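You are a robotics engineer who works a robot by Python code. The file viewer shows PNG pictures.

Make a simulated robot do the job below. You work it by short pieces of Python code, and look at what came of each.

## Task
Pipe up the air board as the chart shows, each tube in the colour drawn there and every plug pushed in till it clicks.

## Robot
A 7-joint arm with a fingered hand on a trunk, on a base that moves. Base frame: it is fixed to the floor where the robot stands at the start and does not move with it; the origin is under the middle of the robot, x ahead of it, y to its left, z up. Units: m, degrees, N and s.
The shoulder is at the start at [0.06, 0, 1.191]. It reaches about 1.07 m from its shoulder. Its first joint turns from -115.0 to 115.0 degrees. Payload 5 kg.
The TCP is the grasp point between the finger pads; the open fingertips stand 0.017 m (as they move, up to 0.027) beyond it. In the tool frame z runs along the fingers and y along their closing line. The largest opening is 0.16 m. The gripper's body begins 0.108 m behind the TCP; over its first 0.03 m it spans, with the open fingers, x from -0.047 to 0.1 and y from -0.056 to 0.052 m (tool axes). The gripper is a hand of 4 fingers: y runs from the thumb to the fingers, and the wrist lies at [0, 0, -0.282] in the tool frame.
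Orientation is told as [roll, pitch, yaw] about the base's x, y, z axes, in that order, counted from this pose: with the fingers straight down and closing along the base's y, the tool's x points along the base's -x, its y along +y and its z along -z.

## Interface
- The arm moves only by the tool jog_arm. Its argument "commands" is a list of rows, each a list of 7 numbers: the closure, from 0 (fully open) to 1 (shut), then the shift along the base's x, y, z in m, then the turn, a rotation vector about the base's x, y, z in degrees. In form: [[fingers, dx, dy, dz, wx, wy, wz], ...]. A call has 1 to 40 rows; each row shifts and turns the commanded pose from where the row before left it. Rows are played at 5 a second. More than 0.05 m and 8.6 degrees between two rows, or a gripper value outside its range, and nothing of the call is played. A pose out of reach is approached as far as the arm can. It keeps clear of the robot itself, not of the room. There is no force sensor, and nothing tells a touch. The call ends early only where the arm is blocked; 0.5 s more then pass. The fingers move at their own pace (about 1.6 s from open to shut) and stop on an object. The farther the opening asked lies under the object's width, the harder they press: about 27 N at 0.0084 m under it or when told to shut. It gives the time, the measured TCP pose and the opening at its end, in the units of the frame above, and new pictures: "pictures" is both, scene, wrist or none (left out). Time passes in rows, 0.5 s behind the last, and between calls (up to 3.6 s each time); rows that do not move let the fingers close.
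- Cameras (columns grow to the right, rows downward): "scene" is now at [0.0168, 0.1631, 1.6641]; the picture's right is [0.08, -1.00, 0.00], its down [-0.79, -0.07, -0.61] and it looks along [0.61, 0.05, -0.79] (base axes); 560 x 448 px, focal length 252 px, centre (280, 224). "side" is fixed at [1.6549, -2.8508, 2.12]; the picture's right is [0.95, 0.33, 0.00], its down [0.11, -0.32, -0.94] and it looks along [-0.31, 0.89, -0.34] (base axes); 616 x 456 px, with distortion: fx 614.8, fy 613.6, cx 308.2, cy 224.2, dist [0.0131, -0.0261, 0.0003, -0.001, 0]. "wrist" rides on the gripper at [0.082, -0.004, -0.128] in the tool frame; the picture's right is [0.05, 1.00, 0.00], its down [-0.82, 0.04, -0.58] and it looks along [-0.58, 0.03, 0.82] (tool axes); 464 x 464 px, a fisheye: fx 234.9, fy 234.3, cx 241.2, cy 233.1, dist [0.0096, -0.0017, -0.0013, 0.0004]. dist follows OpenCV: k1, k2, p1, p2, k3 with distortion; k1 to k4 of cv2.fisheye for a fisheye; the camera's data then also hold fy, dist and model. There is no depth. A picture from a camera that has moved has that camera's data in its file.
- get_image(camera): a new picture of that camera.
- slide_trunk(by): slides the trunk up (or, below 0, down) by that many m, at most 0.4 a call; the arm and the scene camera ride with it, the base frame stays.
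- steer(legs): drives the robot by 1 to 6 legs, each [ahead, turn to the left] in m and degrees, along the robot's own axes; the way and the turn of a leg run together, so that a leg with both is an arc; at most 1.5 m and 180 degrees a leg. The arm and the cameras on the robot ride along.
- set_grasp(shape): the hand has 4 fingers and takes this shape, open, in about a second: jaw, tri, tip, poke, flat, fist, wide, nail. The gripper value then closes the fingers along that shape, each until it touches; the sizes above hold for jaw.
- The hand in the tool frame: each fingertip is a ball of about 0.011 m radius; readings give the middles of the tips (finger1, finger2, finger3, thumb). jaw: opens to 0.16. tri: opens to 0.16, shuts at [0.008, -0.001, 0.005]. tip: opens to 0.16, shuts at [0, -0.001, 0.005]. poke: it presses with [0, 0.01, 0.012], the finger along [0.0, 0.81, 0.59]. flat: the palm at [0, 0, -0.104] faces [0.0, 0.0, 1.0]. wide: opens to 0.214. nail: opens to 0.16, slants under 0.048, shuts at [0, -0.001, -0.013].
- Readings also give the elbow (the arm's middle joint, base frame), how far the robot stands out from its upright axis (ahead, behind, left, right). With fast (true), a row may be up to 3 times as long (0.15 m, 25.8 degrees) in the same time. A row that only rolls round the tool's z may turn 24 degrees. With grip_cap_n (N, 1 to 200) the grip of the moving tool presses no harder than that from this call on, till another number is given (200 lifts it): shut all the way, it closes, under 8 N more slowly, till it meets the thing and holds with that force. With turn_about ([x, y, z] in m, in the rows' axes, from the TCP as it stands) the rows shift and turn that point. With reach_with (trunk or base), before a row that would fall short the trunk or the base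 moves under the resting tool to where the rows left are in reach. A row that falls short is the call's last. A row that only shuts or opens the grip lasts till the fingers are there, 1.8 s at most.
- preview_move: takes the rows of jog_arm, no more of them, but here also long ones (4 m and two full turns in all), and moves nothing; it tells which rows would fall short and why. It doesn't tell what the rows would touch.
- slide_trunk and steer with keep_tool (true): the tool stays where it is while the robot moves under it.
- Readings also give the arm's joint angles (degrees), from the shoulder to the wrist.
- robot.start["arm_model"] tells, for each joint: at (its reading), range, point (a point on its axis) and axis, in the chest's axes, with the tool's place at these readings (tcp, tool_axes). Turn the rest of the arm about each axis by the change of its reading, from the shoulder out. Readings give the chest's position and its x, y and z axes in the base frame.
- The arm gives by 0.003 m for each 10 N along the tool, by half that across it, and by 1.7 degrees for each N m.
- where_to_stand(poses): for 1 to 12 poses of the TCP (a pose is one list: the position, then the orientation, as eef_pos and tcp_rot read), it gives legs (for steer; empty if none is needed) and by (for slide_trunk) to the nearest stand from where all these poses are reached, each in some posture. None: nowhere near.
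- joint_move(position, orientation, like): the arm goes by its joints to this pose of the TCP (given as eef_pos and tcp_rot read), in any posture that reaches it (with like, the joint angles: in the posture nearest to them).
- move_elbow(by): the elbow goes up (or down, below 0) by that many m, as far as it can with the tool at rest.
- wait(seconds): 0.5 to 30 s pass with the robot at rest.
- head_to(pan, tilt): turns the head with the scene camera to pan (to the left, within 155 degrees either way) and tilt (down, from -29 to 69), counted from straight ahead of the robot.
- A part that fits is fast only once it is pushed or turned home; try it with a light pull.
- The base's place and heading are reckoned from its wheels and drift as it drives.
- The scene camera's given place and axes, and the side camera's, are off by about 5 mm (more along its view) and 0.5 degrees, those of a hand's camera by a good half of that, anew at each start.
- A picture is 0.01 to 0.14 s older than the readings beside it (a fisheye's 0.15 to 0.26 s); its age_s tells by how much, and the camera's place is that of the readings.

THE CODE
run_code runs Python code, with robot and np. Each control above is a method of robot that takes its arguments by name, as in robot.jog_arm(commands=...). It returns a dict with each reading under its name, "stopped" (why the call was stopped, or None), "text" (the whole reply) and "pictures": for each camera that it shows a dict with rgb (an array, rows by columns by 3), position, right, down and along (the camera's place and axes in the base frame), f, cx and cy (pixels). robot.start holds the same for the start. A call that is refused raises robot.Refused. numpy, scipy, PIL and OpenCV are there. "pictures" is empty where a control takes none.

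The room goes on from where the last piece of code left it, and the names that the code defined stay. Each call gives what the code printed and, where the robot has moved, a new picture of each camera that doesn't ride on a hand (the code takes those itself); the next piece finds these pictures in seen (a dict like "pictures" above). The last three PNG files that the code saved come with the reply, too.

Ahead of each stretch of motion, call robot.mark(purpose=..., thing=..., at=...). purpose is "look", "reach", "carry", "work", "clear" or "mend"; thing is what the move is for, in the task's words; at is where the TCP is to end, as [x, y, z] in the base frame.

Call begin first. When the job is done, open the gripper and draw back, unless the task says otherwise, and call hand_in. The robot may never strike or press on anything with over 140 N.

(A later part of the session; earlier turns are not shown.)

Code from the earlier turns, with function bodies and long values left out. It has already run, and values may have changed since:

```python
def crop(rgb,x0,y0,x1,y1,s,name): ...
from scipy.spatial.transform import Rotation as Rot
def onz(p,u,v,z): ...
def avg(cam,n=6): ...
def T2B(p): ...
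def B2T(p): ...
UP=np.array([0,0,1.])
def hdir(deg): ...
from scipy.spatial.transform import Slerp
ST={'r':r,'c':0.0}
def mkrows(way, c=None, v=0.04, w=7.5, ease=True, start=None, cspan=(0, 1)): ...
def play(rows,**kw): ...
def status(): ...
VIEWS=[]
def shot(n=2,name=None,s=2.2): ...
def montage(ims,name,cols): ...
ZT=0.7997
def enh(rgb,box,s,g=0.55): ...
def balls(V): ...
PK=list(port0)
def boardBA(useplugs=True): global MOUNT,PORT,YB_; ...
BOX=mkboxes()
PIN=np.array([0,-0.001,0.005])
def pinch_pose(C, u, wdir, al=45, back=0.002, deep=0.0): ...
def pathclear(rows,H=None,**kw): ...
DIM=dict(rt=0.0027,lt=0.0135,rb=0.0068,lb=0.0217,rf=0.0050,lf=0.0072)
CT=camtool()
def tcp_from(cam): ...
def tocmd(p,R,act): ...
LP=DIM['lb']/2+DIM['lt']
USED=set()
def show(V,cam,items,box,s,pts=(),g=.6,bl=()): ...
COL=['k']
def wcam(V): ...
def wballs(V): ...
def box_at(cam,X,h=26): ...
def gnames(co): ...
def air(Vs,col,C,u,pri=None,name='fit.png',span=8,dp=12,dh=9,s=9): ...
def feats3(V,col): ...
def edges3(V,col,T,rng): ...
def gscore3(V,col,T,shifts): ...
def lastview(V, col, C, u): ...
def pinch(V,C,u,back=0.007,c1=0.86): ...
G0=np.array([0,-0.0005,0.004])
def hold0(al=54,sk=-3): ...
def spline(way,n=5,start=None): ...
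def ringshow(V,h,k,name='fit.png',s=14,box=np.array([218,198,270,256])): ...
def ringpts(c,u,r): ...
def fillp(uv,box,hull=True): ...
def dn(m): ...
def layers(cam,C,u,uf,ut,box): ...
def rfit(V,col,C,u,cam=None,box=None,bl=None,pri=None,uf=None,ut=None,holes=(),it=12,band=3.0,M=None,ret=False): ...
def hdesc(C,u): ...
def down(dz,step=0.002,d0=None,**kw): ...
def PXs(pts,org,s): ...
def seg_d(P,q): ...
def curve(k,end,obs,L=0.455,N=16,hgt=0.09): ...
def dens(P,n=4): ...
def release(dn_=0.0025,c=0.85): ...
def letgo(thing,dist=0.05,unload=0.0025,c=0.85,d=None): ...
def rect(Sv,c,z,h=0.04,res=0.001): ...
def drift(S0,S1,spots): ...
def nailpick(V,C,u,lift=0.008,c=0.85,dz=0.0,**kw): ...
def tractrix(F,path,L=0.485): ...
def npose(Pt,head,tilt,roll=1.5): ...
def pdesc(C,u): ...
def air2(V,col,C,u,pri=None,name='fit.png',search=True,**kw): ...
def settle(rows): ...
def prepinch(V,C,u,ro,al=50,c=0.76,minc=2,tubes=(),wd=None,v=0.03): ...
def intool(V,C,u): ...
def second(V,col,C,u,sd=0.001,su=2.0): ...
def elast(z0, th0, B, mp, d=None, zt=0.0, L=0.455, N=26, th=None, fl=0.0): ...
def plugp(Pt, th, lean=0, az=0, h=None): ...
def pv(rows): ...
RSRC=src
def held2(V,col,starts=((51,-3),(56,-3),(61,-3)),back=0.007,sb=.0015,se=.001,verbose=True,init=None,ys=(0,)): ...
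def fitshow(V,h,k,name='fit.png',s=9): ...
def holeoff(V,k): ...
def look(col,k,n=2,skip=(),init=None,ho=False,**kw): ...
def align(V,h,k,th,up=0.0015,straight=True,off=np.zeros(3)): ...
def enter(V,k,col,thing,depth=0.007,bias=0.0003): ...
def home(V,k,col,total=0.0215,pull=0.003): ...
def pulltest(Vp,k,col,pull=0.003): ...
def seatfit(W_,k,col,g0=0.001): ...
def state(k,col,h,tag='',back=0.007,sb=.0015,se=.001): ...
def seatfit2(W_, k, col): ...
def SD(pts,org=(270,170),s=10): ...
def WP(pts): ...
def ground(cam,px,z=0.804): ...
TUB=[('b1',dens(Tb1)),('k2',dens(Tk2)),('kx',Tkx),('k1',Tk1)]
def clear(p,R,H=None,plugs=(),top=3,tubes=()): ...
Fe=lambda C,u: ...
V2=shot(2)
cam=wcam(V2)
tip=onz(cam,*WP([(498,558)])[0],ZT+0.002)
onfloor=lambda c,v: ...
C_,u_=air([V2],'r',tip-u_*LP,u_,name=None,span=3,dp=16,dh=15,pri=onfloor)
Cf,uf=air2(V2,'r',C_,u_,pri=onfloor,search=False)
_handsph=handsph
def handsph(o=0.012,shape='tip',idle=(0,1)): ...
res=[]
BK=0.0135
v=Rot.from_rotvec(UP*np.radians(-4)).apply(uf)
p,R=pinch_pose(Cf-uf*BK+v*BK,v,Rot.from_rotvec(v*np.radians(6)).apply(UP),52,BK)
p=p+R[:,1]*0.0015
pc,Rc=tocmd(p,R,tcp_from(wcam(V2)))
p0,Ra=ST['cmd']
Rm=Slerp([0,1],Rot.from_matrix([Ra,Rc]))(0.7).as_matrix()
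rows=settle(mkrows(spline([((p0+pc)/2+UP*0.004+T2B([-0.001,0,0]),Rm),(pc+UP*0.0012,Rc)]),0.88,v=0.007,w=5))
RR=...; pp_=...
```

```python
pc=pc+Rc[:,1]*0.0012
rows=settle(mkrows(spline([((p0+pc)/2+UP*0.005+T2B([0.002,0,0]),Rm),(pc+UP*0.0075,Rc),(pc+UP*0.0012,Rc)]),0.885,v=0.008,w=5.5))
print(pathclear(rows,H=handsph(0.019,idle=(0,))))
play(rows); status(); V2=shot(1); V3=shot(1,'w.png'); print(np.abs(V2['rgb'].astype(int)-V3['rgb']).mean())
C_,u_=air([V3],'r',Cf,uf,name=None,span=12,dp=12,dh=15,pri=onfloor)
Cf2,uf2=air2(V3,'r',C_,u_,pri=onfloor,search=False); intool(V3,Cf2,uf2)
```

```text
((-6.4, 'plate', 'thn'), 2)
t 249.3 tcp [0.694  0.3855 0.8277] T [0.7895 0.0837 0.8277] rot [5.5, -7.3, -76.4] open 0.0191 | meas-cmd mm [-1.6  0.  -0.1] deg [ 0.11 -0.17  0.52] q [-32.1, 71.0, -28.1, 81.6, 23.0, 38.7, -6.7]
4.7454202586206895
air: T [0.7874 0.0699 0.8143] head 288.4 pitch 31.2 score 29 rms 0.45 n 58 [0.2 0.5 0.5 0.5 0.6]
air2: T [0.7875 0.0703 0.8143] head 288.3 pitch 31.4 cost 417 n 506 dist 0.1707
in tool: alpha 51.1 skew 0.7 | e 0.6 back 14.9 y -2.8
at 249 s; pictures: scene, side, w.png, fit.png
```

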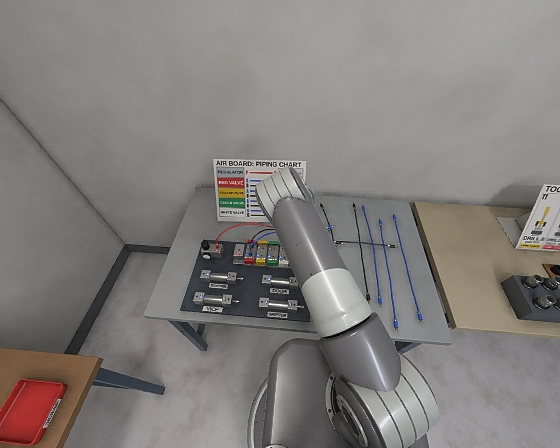

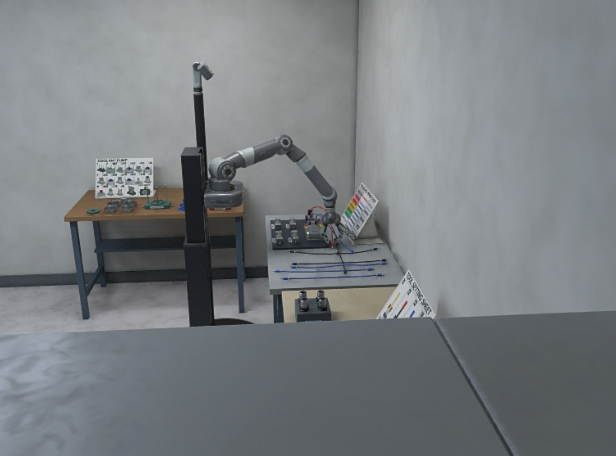

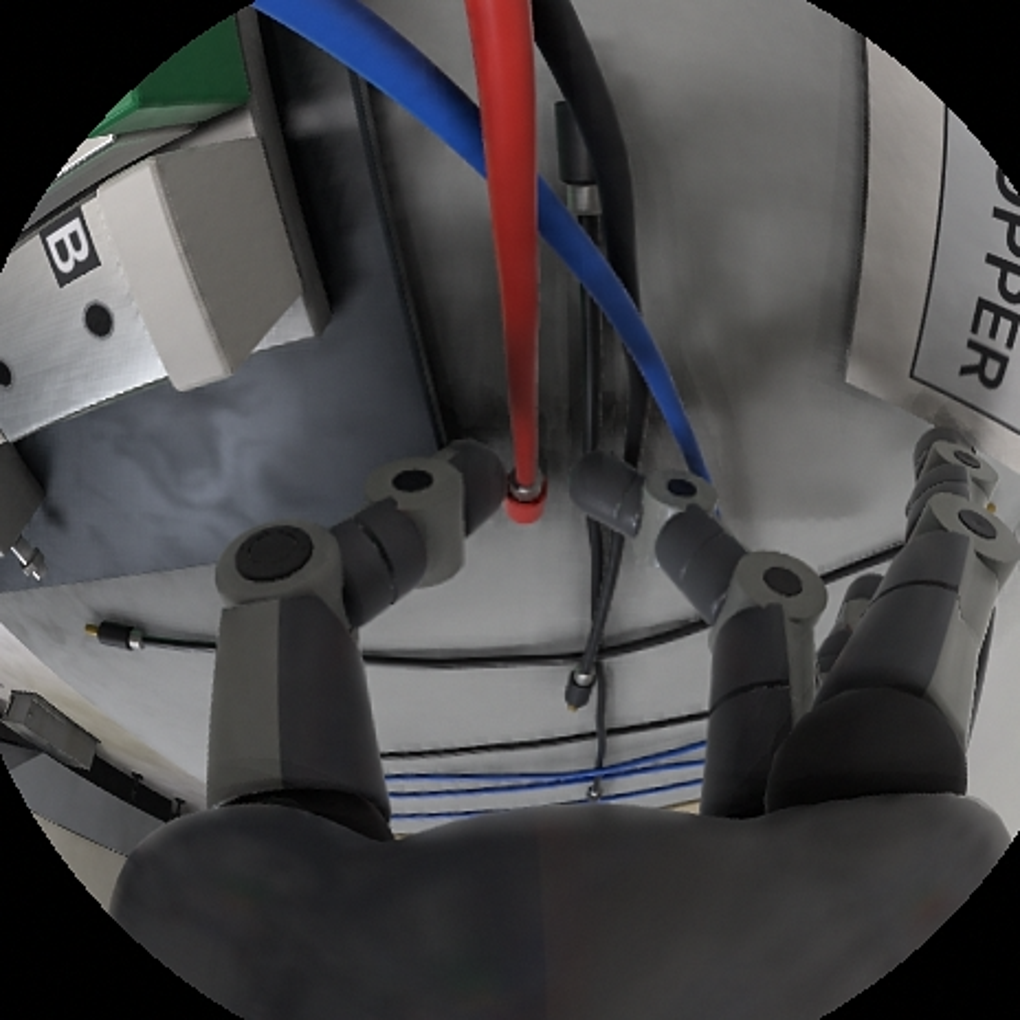

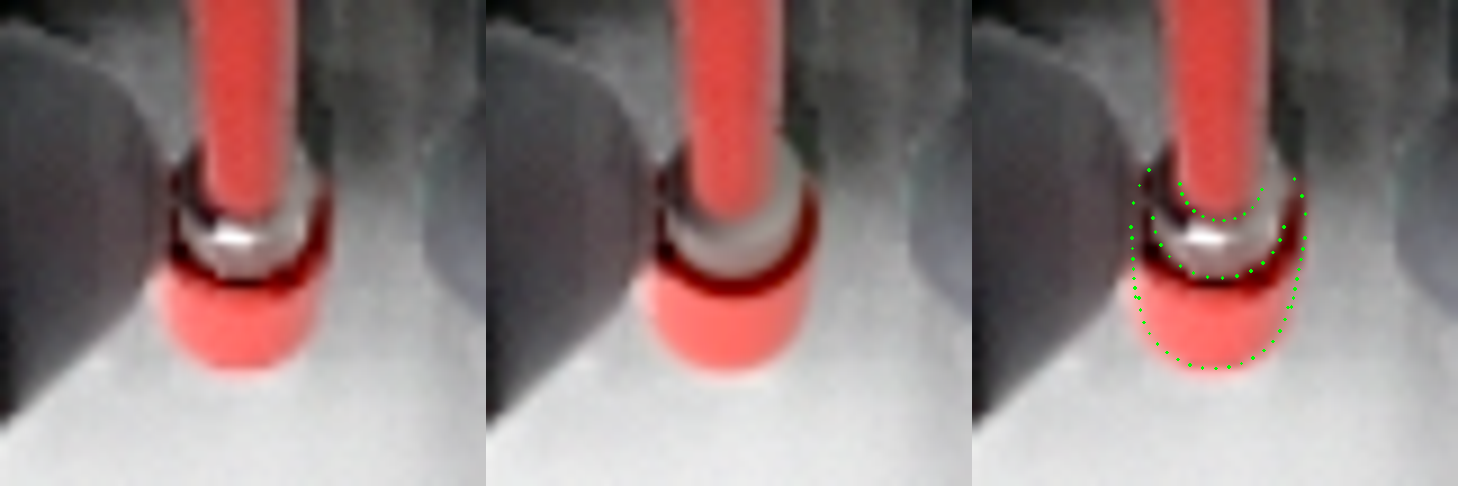

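```python
p,R=tcp_from(wcam(V3)); d=(Cf2-uf2*0.0125)-(p+R@PIN); d=d-R[:,1]*(d@R[:,1])*0.55
play([[0.90]+list(map(float,d))+[0,0,0],[0.90,0,0,0,0,0,0],[1,0,0,0,0,0,0]],grip_cap_n=200); status()
V=shot(2,'w.png'); print(V['tips']); h=held2(V,'r',starts=((47,0),(51,0),(55,0)),back=0.013,sb=0.003)
f=V['fit']; montage([enh(V['rgb'],f['box'],9,.6),enh(f['img'],f['box'],9,.6),show(V,CT,[h],f['box'],9)],'fit.png',3)
```

```text
t 250.7 tcp [0.6943 0.3839 0.8252] T [0.7891 0.0821 0.8252] rot [5.5, -7.3, -76.4] open 0.0098 | meas-cmd mm [-0.7  0.4 -0.7] deg [ 0.11 -0.17  0.52] q [-31.9, 71.2, -27.9, 81.8, 23.2, 38.2, -6.8]
[[ 0.0295  0.1089 -0.0042]
 [-0.0003  0.0119  0.0051]
 [-0.0299  0.1098 -0.0028]
 [-0.001  -0.0163  0.0029]]
   alpha 40.7 skew 2.4 e -0.3 back 12.9 y -0.7 tip [-24.5   0.4  32. ] cost 348 351
   alpha 39.8 skew 3.1 e -0.7 back 12.5 y -1.0 tip [-24.1   0.5  31.9] cost 336 351
   alpha 49.6 skew 2.2 e -2.1 back 13.8 y -0.9 tip [-30.4   0.1  27.1] cost 338 351
at 251 s; pictures: scene, side, w.png, fit.png
```

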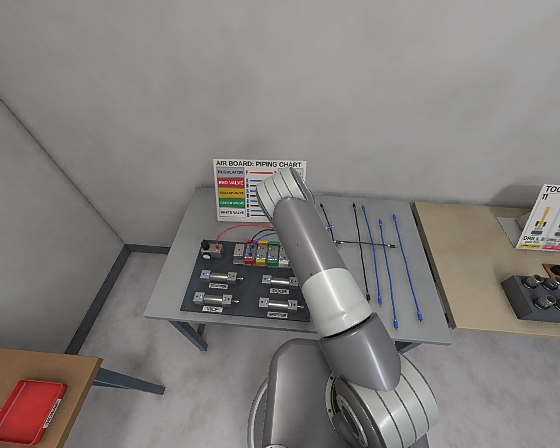

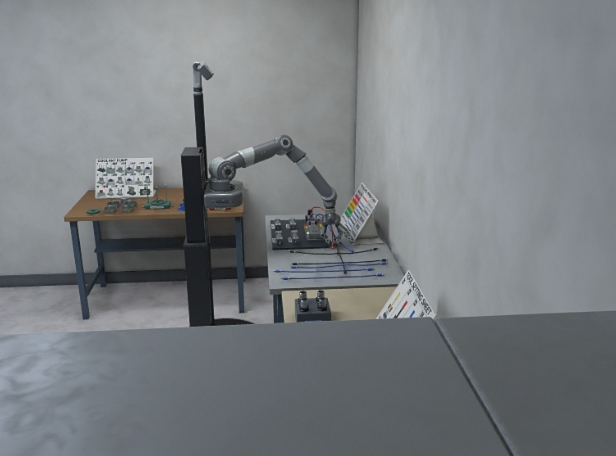

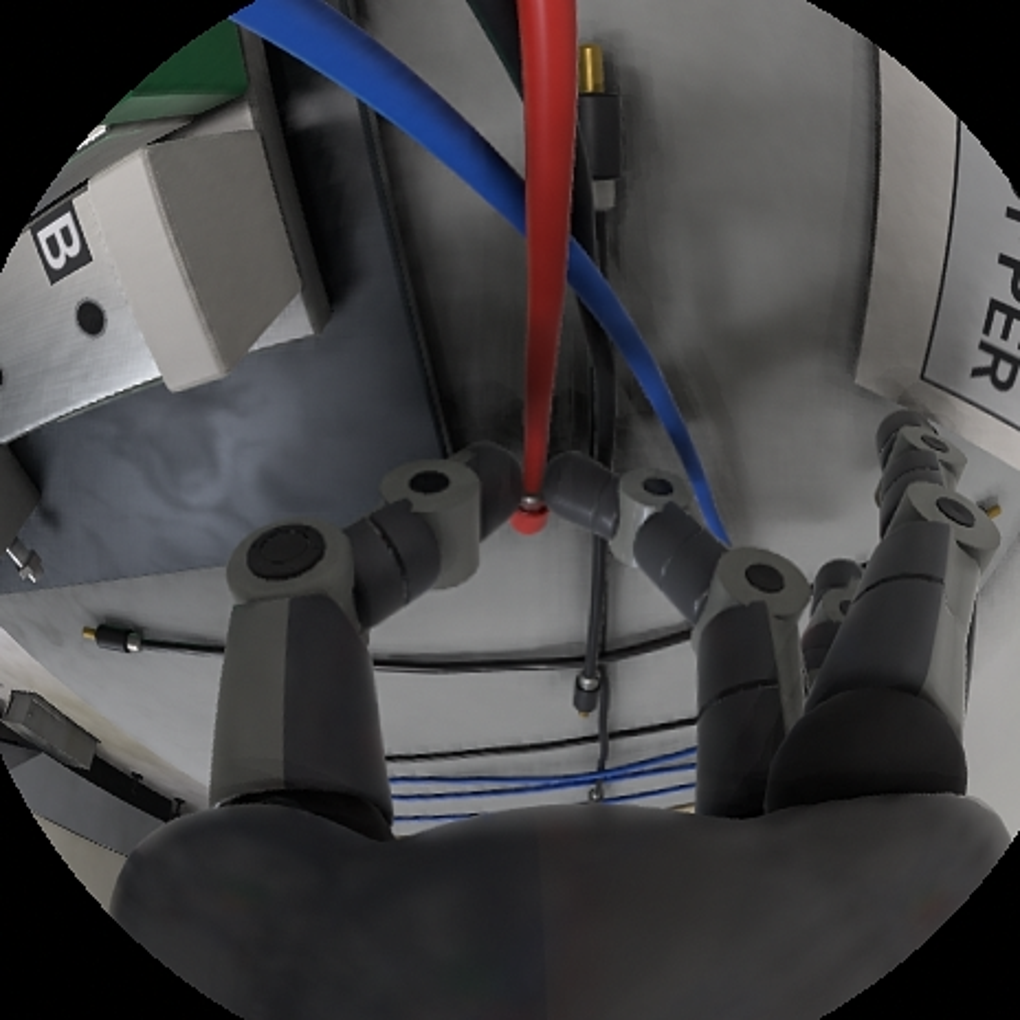

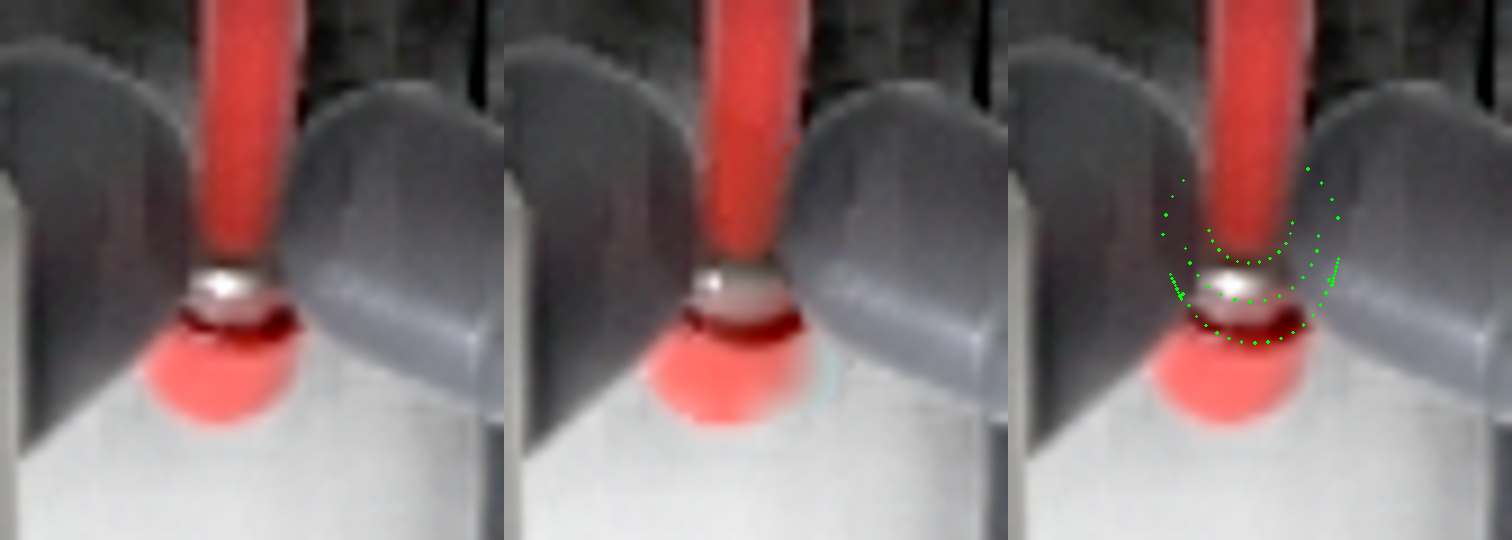

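```python
import inspect
names=['mkrows','spline','wpath','settle','play','go','status','tocmd','setgrasp','checked','pv','clear','pathclear','handsph','nailpick','prepinch','pinch','align','enter','down','home','pulltest','letgo','shot','avg','crop','enh','montage','show','flat','air','air2','second','intool','onfloor','held2','look','state','fitshow','holeoff','localize','report','seatfit','seatfit2','curve','plugp','plug_pose','hold0','pinch_pose','npose','nail_pose','ikall','simpath','cur','uas','pose_at','Rtool']
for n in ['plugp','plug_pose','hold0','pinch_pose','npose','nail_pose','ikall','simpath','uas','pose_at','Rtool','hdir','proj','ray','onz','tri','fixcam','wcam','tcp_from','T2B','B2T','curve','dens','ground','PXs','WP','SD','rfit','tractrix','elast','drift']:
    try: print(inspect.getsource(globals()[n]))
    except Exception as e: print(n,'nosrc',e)
print(DIM,PIN,LP); print({k:np.round(B2T(v),4).tolist() for k,v in PORT.items()}); print(BOX); print(PK); print(USED, COL)
```

```text
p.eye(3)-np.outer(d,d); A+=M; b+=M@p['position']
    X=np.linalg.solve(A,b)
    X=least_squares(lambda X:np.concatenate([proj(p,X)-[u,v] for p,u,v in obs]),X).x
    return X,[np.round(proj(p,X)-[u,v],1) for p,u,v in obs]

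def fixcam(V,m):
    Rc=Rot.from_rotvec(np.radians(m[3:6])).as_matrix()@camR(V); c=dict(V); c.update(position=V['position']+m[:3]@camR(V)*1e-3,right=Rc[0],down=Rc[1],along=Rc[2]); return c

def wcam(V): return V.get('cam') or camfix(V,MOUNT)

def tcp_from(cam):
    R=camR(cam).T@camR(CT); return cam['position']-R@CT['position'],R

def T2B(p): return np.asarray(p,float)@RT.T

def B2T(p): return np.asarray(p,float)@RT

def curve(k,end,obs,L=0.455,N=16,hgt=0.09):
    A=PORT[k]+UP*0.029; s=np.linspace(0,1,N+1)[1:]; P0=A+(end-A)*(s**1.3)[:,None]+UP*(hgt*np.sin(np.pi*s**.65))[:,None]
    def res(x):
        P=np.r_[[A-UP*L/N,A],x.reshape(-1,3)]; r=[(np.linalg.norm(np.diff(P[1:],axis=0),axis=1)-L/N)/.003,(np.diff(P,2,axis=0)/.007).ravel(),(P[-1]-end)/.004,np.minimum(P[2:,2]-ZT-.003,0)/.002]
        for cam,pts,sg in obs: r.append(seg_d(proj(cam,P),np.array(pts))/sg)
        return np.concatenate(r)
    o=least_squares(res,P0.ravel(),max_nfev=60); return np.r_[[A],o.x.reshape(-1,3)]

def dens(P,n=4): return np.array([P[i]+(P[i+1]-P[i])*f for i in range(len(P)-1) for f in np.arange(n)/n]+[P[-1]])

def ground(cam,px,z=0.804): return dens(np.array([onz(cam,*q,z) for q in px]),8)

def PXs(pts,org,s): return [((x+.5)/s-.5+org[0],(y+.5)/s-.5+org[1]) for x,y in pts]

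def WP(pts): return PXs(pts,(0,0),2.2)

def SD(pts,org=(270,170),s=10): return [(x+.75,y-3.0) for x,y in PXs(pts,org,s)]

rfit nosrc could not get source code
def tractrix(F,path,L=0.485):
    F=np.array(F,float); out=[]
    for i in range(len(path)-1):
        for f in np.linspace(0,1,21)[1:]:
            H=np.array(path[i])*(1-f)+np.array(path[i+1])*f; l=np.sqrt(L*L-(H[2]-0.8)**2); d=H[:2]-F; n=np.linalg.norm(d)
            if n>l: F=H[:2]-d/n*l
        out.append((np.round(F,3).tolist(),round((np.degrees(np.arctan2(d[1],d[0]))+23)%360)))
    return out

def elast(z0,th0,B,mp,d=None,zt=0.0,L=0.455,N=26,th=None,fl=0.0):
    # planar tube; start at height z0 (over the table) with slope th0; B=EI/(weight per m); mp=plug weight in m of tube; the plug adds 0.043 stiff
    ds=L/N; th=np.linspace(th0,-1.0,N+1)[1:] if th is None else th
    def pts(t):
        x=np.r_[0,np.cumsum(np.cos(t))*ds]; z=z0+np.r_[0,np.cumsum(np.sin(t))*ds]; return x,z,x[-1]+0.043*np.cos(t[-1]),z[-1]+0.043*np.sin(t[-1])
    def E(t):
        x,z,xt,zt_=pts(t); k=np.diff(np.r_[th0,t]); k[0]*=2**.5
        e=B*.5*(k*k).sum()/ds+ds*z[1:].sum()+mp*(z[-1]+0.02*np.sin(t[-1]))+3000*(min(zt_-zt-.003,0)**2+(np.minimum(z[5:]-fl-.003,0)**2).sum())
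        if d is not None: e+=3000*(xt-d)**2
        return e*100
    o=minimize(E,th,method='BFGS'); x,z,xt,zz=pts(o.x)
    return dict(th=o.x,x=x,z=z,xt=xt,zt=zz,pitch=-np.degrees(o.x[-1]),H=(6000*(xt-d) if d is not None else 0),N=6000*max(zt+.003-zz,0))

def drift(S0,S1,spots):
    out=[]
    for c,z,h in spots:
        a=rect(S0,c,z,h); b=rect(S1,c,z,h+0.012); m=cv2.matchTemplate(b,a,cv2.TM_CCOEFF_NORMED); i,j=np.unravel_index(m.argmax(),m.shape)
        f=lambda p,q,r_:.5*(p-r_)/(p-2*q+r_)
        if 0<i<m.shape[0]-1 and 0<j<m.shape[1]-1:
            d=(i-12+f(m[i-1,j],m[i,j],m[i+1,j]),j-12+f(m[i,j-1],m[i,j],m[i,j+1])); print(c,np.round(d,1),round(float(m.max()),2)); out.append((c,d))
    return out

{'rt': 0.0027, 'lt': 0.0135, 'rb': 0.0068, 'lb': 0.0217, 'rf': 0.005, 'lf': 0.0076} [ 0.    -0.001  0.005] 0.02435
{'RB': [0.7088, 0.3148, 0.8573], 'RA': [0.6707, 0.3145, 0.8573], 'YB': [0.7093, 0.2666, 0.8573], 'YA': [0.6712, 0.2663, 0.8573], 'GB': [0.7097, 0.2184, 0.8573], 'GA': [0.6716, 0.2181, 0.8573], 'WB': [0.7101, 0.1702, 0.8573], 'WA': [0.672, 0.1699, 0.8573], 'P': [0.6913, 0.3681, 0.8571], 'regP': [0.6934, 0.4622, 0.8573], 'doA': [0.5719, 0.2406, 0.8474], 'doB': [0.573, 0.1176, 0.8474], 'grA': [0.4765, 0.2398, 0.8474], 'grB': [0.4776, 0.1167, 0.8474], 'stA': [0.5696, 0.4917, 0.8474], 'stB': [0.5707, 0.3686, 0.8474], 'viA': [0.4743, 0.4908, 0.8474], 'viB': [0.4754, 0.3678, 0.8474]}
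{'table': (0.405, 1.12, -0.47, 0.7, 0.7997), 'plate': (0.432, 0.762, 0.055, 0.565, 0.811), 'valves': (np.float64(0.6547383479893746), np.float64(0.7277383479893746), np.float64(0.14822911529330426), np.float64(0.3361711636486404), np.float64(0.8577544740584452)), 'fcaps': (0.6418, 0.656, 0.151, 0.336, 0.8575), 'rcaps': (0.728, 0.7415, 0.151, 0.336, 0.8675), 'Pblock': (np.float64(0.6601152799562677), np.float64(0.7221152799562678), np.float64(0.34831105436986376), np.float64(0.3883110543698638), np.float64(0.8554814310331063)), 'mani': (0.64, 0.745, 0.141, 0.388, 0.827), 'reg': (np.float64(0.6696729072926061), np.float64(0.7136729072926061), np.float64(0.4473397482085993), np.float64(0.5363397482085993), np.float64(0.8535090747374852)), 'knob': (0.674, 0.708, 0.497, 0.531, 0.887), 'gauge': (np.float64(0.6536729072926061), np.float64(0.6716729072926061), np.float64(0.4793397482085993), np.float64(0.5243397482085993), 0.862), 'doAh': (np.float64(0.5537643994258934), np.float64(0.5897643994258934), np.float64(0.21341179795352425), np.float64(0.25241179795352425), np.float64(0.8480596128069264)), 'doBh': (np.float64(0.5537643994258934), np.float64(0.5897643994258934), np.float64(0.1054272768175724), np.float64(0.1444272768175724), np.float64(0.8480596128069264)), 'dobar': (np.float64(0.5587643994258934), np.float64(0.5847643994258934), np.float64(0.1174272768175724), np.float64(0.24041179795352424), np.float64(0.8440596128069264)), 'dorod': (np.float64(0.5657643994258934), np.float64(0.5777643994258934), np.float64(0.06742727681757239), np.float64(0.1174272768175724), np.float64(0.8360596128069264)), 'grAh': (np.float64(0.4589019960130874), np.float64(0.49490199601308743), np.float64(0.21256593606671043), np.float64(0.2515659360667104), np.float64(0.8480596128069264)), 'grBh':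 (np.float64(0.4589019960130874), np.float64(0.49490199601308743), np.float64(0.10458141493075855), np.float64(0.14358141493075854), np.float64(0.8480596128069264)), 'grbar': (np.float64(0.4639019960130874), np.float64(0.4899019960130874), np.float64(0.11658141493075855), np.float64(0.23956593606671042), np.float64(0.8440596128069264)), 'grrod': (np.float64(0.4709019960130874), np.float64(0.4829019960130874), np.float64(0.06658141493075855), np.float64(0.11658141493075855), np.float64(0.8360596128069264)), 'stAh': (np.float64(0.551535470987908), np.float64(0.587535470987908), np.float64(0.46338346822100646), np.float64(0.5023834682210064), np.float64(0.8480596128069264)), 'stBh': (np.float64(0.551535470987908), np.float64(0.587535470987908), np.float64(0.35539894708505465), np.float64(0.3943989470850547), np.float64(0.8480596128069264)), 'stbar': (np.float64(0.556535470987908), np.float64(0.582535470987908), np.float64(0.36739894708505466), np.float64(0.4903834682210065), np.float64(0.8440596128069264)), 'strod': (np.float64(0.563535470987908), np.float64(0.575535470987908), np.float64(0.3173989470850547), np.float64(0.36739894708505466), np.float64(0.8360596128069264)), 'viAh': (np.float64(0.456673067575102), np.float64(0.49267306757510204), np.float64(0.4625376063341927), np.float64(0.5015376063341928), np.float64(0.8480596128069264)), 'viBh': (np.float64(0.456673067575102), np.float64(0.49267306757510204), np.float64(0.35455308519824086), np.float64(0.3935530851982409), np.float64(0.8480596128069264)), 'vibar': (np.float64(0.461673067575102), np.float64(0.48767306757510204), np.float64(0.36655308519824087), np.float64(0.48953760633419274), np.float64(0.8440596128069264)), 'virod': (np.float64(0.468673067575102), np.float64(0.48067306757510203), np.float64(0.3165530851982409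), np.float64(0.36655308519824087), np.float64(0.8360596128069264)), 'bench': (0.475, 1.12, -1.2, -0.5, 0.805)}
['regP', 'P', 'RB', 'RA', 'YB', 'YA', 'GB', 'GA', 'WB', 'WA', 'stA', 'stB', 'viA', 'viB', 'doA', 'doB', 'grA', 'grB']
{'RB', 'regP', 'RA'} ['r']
at 251 s; pictures: none, as the robot has not moved
```

```python
V=shot(3,'w.png')
Sc=avg('scene',4); Sd=avg('side',4)
from PIL import Image
crop(Sc['rgb'],100,60,480,330,3,'sc.png'); crop(Sd['rgb'],250,120,400,260,7,'sd.png')
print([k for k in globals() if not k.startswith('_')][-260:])
```

```text
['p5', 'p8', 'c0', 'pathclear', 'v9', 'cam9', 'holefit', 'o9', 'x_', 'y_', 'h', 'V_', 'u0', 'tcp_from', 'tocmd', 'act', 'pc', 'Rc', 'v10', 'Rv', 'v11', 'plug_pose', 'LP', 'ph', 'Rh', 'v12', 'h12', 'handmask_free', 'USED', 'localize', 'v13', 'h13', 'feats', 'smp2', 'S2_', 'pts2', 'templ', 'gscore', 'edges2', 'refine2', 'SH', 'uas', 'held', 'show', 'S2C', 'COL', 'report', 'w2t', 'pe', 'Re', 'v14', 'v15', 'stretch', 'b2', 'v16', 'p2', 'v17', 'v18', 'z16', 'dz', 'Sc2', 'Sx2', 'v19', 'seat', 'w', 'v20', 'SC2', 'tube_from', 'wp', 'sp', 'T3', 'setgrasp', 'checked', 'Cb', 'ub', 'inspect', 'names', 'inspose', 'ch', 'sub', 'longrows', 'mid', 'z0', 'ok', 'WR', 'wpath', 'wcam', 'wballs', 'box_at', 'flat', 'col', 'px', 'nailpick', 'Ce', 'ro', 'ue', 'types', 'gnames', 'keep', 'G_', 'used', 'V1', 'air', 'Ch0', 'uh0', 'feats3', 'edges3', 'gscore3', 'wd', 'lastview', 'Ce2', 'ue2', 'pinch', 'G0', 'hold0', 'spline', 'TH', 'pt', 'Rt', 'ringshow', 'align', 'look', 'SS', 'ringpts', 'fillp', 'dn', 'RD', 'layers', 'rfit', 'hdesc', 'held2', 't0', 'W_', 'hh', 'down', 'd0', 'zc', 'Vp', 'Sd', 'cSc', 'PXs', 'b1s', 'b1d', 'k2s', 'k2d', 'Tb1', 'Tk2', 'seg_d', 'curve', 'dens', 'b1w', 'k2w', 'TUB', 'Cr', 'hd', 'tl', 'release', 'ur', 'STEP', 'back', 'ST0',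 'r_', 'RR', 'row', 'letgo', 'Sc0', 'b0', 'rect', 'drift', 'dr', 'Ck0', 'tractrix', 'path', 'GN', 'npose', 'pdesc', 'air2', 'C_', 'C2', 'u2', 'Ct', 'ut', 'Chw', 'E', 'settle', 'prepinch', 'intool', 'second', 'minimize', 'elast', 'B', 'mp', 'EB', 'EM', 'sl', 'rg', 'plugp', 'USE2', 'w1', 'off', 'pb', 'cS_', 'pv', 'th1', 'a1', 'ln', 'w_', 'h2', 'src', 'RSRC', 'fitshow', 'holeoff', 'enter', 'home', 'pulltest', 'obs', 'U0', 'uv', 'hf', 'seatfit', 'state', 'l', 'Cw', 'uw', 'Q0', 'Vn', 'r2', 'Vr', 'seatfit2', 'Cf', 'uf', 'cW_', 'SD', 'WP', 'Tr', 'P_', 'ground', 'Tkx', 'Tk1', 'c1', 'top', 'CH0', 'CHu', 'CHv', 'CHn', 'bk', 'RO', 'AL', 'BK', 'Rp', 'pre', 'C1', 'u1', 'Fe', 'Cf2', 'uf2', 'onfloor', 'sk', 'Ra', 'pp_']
at 251 s; pictures: w.png, sc.png, sd.png
```

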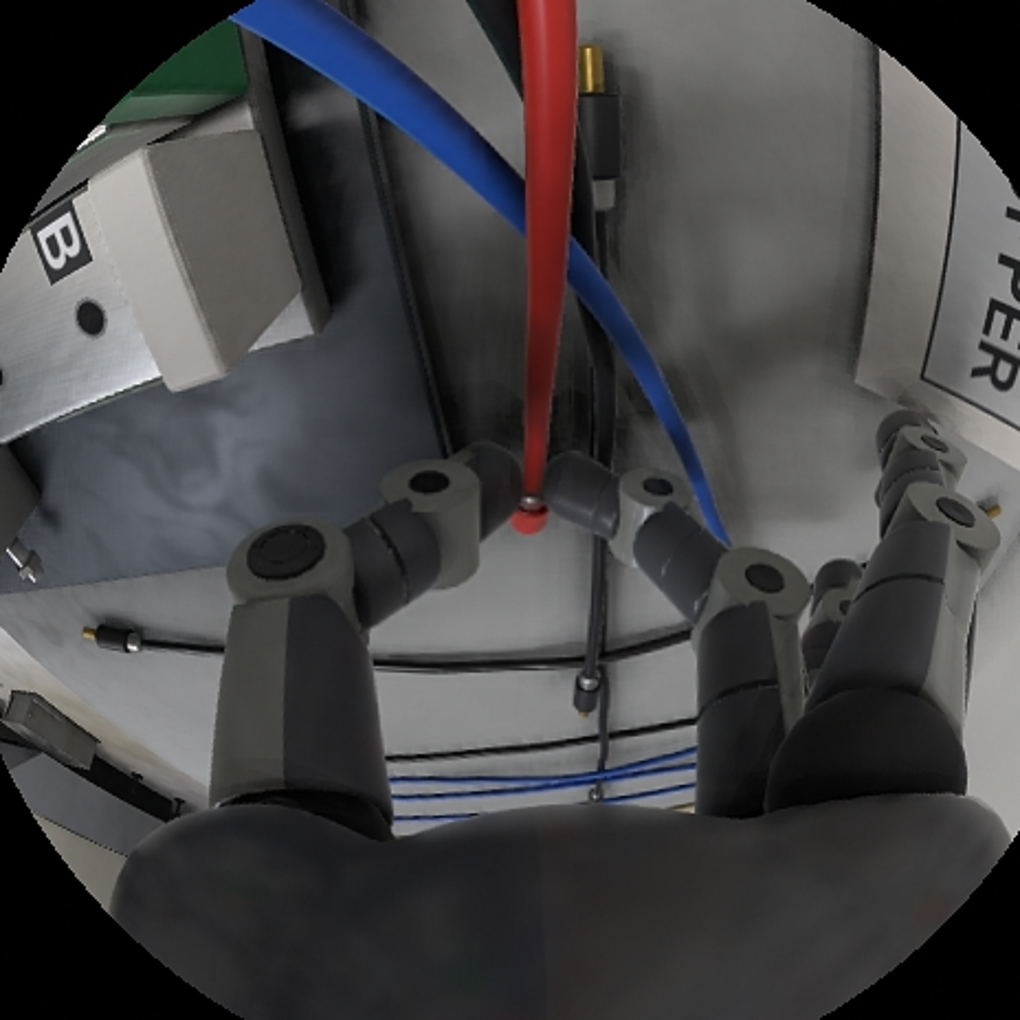

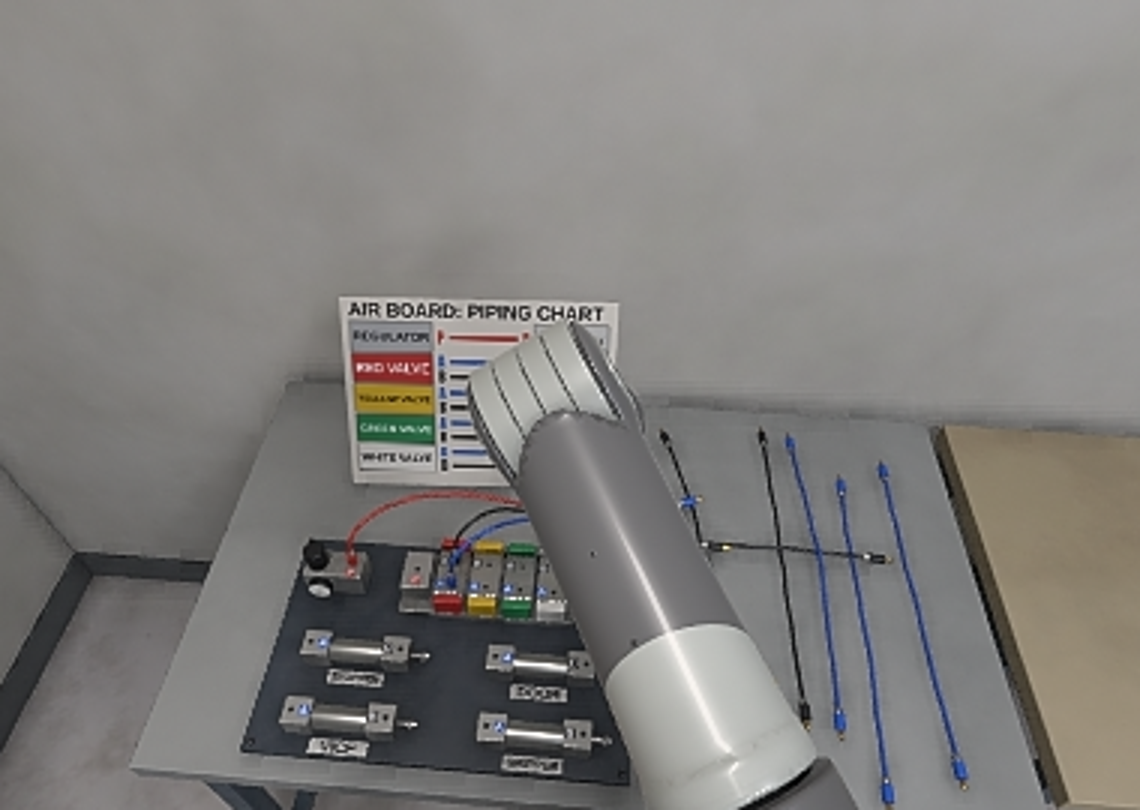

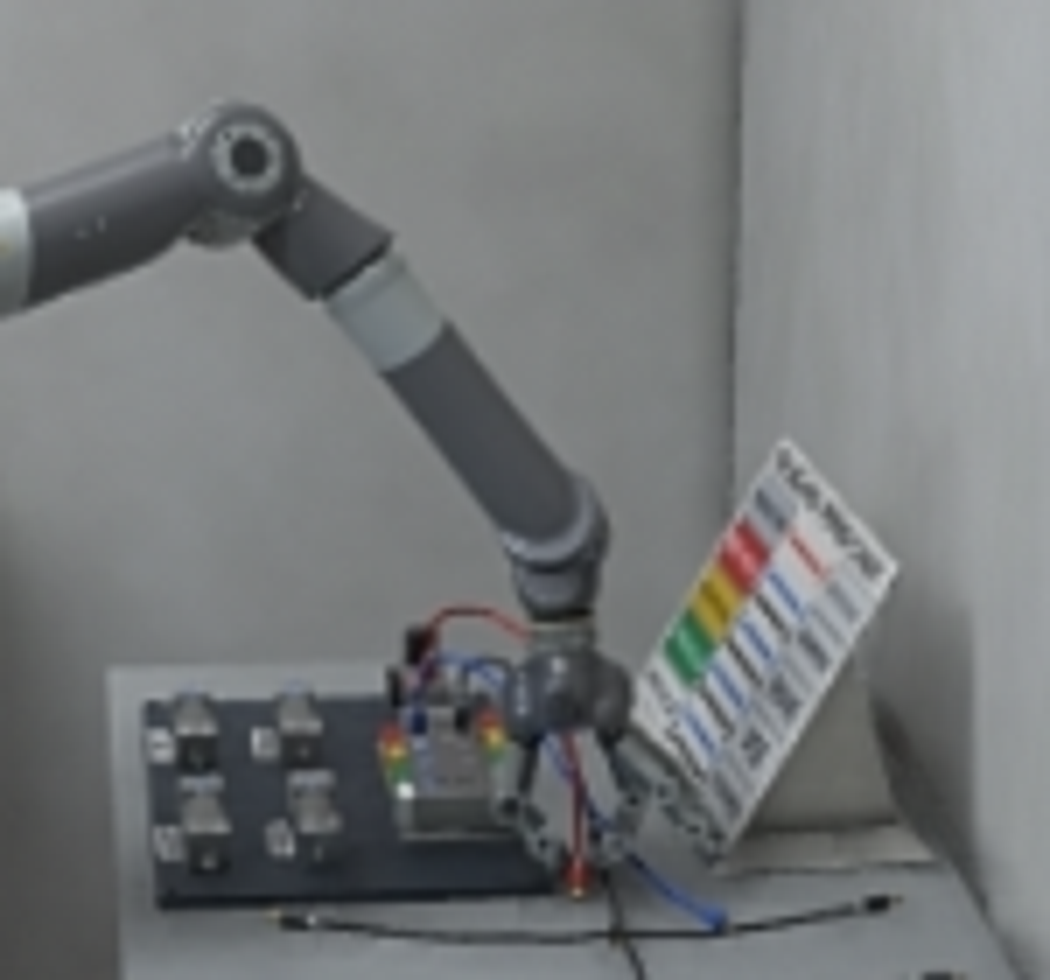

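```python
h=held2(V,'r',starts=((46,0),(50,0),(54,0)),back=0.0135,sb=.002,se=.002)
f=V['fit']; box=f['box']
montage([enh(V['rgb'],box,9,.6),enh(f['img'],box,9,.6),show(V,CT,[h],box,9,bl=balls(V))],'fit.png',3)
print([ (k,np.round(B2T(P[[0,len(P)//4,len(P)//2,-1]]),3).tolist()) for k,P in TUB])
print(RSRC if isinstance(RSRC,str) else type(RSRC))
```

```text
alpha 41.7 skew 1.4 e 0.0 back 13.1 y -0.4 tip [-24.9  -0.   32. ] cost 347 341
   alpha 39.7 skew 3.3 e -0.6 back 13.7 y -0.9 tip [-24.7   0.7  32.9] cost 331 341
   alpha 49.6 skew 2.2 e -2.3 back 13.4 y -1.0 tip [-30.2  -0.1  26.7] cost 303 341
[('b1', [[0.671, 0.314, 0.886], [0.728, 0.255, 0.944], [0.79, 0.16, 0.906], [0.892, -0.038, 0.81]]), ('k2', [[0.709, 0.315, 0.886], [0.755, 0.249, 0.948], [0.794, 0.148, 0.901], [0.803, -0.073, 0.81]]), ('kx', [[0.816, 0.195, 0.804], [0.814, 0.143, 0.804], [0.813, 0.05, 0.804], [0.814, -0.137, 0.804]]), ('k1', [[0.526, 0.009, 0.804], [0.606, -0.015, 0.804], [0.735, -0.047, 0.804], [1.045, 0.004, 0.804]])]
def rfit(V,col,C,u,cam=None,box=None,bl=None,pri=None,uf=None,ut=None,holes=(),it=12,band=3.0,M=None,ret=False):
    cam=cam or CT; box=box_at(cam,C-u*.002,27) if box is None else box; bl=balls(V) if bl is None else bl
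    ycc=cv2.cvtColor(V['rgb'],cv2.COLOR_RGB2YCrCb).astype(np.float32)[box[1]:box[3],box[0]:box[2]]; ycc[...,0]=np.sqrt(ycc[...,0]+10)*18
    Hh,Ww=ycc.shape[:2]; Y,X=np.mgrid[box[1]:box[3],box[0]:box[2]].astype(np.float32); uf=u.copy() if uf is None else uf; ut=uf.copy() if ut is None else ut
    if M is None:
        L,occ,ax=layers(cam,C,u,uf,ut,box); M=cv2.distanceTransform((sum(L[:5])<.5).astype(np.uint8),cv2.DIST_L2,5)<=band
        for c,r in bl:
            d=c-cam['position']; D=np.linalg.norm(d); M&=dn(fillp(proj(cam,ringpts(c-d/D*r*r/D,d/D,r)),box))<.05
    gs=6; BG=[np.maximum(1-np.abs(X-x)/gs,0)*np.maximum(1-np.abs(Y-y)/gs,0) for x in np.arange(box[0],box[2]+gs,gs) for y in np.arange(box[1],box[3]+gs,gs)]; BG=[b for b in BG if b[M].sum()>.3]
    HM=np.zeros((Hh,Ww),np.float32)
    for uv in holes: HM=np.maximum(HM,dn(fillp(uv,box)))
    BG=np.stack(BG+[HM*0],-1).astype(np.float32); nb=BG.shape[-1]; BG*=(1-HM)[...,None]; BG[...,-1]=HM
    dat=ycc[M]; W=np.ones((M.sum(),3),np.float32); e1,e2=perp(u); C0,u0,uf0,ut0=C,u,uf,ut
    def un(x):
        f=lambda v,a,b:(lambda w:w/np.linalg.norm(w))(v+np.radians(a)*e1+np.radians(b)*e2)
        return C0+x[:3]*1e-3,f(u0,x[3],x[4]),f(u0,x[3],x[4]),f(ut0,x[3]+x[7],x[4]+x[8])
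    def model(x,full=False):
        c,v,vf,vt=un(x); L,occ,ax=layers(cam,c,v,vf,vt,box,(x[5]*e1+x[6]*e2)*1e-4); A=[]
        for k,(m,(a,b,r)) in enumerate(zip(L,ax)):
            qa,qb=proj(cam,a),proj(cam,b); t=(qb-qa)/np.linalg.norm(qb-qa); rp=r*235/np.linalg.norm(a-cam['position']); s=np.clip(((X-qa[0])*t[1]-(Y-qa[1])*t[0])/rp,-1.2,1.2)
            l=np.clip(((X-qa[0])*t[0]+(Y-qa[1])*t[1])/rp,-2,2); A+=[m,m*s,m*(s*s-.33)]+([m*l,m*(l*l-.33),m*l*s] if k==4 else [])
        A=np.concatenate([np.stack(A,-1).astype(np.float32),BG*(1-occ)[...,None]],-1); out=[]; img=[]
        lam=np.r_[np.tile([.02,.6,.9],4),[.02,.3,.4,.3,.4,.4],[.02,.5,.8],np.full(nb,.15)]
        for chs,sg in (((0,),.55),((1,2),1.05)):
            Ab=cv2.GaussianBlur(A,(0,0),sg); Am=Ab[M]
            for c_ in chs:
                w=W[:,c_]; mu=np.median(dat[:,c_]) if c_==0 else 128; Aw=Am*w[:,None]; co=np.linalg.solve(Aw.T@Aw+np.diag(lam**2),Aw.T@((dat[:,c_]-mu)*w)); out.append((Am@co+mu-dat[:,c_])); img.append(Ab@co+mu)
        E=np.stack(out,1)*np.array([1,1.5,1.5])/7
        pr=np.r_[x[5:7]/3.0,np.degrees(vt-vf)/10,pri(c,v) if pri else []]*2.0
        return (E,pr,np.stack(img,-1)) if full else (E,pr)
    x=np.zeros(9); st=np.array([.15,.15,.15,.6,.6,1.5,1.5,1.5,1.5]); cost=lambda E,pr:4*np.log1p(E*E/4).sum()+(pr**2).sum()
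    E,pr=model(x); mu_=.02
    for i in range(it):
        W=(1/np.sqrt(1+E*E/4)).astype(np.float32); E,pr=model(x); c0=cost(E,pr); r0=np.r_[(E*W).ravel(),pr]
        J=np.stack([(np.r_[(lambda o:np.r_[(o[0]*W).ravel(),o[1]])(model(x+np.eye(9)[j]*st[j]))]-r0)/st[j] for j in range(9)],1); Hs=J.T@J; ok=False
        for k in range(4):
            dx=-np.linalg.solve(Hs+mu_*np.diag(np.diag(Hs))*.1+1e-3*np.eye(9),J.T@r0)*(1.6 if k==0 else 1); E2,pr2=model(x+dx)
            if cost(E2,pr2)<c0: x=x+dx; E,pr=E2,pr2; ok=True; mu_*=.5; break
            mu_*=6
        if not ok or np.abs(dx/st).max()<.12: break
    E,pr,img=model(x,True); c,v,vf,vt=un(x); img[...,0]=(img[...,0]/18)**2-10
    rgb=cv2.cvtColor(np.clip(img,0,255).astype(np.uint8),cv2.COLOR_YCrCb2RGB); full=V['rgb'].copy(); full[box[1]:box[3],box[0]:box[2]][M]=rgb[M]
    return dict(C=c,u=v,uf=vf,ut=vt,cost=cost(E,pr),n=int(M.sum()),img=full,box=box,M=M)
at 251 s; pictures: fit.png
```

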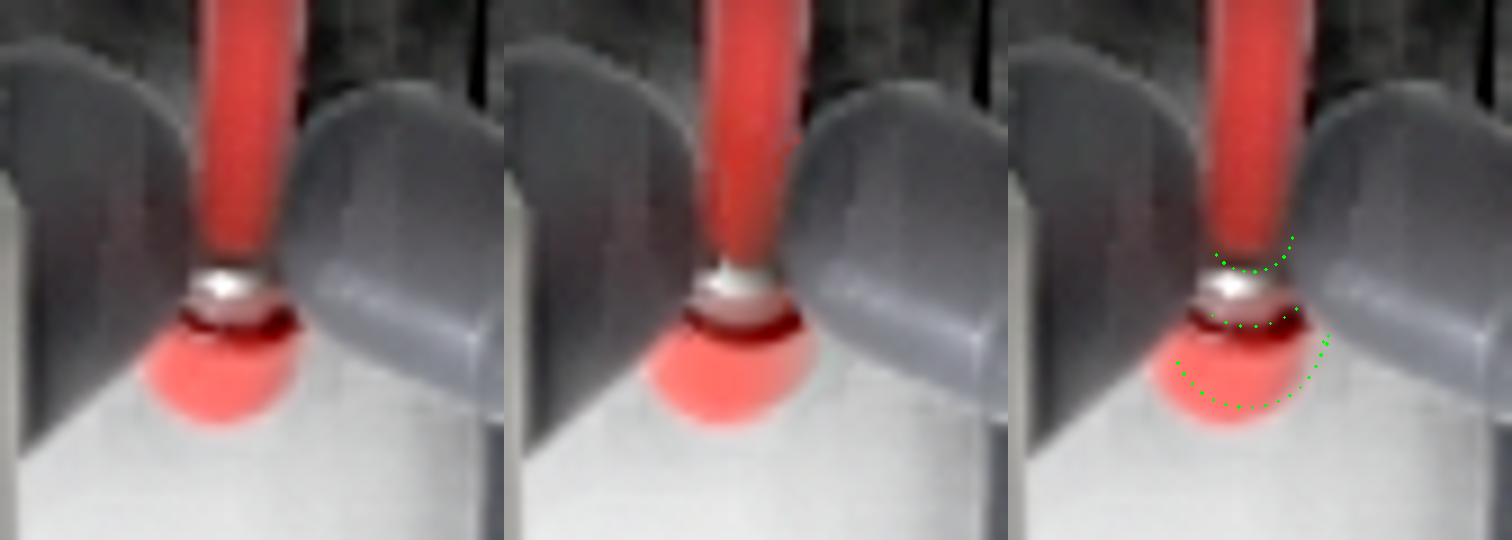

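```python
for i,W_ in list(enumerate(VIEWS))[-60:]:
    if W_['open']<0.016:
        t=W_['tips']; print(i,W_['open'],np.round(t[1]*1e3,1),np.round(t[3]*1e3,1),round(np.linalg.norm(t[1]-t[3])*1e3,1),hdesc(*W_['h'])[:48] if 'h' in W_ else '')
print(G0)
enh(V['rgb'],np.array([222,210,262,250]),24,.8).save('fit.png')
```

```text
44 0.01 [ 0.  15.7  5.6] [ -0.2 -14.7   3.8] 30.5 
48 0.0047 [ -0.7  11.5 -11.2] [  0.2 -16.7 -13.2] 28.3 
49 0.0046 [ -0.7  11.5 -11.2] [  0.2 -16.7 -13.2] 28.3 
52 0.0119 [ 0.4 14.9  5.1] [  0.  -16.    3.2] 31.0 
53 0.0118 [ 0.4 14.9  5.1] [  0.  -16.    3.2] 31.0 
54 0.0118 [ 0.4 14.9  5.1] [  0.  -16.    3.2] 31.0 alpha 63.3 skew -5.0 e 2.4 back 7.0 y 0.5 tip [-
55 0.0118 [ 0.4 14.9  5.1] [  0.  -16.    3.2] 31.0 alpha 54.2 skew -2.1 e 0.0 back 7.0 y 0.0 tip [-
56 0.0118 [ 0.4 14.9  5.1] [  0.  -16.    3.2] 31.0 alpha 55.4 skew -2.8 e 0.2 back 7.3 y 0.5 tip [-
57 0.011 [ 1.  14.1  5.3] [  0.  -16.    3.2] 30.2 alpha 54.9 skew -2.9 e 0.2 back 7.6 y 0.1 tip [-
58 0.011 [ 1.  14.1  5.3] [  0.  -16.    3.2] 30.2 
61 0.0068 [ -0.8  11.3 -12.8] [ -0.6 -18.2 -14. ] 29.5 
62 0.0062 [  0.   10.4 -11.3] [ -0.6 -18.2 -14. ] 28.7 
66 0.0097 [ 0.3 12.   6.3] [  0.  -18.4   2.5] 30.6 
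67 0.0096 [ 0.3 12.   6.3] [  0.  -18.4   2.5] 30.6 
68 0.0092 [ 0.3 12.   6.3] [  0.  -18.4   2.5] 30.6 alpha 52.4 skew -7.2 e -0.1 back 6.7 y -0.6 tip 
69 0.0092 [ 0.3 12.   6.3] [  0.  -18.4   2.5] 30.6 
70 0.0093 [ 0.3 12.   6.3] [  0.  -18.4   2.5] 30.6 alpha 56.8 skew -5.5 e -0.1 back 7.0 y -2.2 tip 
71 0.0093 [ 0.3 12.   6.3] [  0.  -18.4   2.5] 30.6 alpha 58.2 skew -4.9 e -0.3 back 6.7 y -2.1 tip 
72 0.0098 [ 0.3 12.   6.3] [  0.3 -16.6   3. ] 28.8 alpha 58.9 skew -4.8 e -0.0 back 6.9 y -1.9 tip 
73 0.0094 [ 0.3 12.   6.3] [ -0.1 -17.6   2.7] 29.8 alpha 57.7 skew -3.7 e 0.3 back 7.3 y -2.1 tip [
74 0.0093 [ 0.3 12.   6.3] [ -0.1 -17.6   2.7] 29.8 alpha 58.5 skew -4.7 e -0.2 back 6.7 y -2.3 tip 
75 0.0093 [ 0.3 12.   6.3] [ -0.1 -17.6   2.7] 29.8 alpha 57.3 skew -5.7 e -0.3 back 6.9 y -2.2 tip 
76 0.0093 [ 0.3 12.   6.3] [ -0.1 -17.6   2.7] 29.8 alpha 57.5 skew -5.5 e 0.1 back 7.4 y -2.2 tip [
77 0.0093 [ 0.3 12.   6.3] [ -0.1 -17.6   2.7] 29.8 alpha 57.3 skew -5.0 e -0.0 back 6.9 y -2.2 tip 
78 0.0095 [ 0.3 12.   6.3] [ -0.1 -17.6   2.7] 29.8 alpha 57.8 skew -4.2 e 0.1 back 7.1 y -2.1 tip [
79 0.0096 [ 0.3 12.   6.3] [ -0.1 -17.6   2.7] 29.8 alpha 58.3 skew -4.9 e -0.1 back 7.1 y -1.9 tip 
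80 0.0098 [ 0.5 12.2  5. ] [ -0.5 -17.8   3.2] 30.1 alpha 58.5 skew -5.0 e -0.4 back 7.0 y -1.9 tip 
81 0.0092 [-0.2 11.8  6. ] [  0.5 -17.5   4.6] 29.3 alpha 55.6 skew -4.7 e -0.0 back 6.8 y -2.4 tip 
83 0.0063 [ 0.  12.9  6.3] [ -0.5 -14.5   3.2] 27.6 alpha 54.1 skew -5.9 e -0.8 back 14.1 y -0.6 tip
84 0.0069 [ 0.  12.9  6.3] [ -0.5 -14.5   3.2] 27.6 alpha 54.6 skew -5.1 e -0.8 back 14.2 y -0.3 tip
85 0.007 [ 0.  12.9  6.3] [ -0.5 -14.5   3.2] 27.6 alpha 54.4 skew -3.9 e -0.8 back 14.1 y -0.3 tip
86 0.007 [ 0.  12.9  6.3] [ -0.5 -14.5   3.2] 27.6 alpha 54.7 skew -3.5 e -0.9 back 14.0 y 0.0 tip 
87 0.0069 [ 0.  12.9  6.3] [ -0.5 -14.5   3.2] 27.6 alpha 53.4 skew -3.5 e -0.9 back 14.2 y -0.4 tip
88 0.0067 [ 0.  12.9  6.3] [ -0.5 -14.5   3.2] 27.6 alpha 51.1 skew -4.1 e -1.3 back 14.1 y -1.0 tip
89 0.0068 [ 0.  12.9  6.3] [ -0.5 -14.5   3.2] 27.6 alpha 53.3 skew -6.5 e -1.2 back 14.2 y -0.2 tip
90 0.007 [ 0.  12.9  6.3] [ -0.5 -14.5   3.2] 27.6 alpha 53.2 skew -6.3 e -0.9 back 14.0 y -0.3 tip
91 0.0072 [ 0.  12.9  6.3] [  0.  -13.9   3.3] 27.0 alpha 53.7 skew -6.4 e -1.0 back 14.1 y -0.5 tip
92 0.007 [ 0.  12.9  6.3] [  0.1 -14.9   3.4] 28.0 alpha 54.1 skew -5.5 e -0.5 back 15.0 y -0.3 tip
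102 0.0098 [-0.3 11.9  5.1] [ -1.  -16.3   2.9] 28.3 
103 0.0098 [-0.3 11.9  5.1] [ -1.  -16.3   2.9] 28.3 
[ 0.     -0.0005  0.004 ]
at 251 s; pictures: fit.png
```

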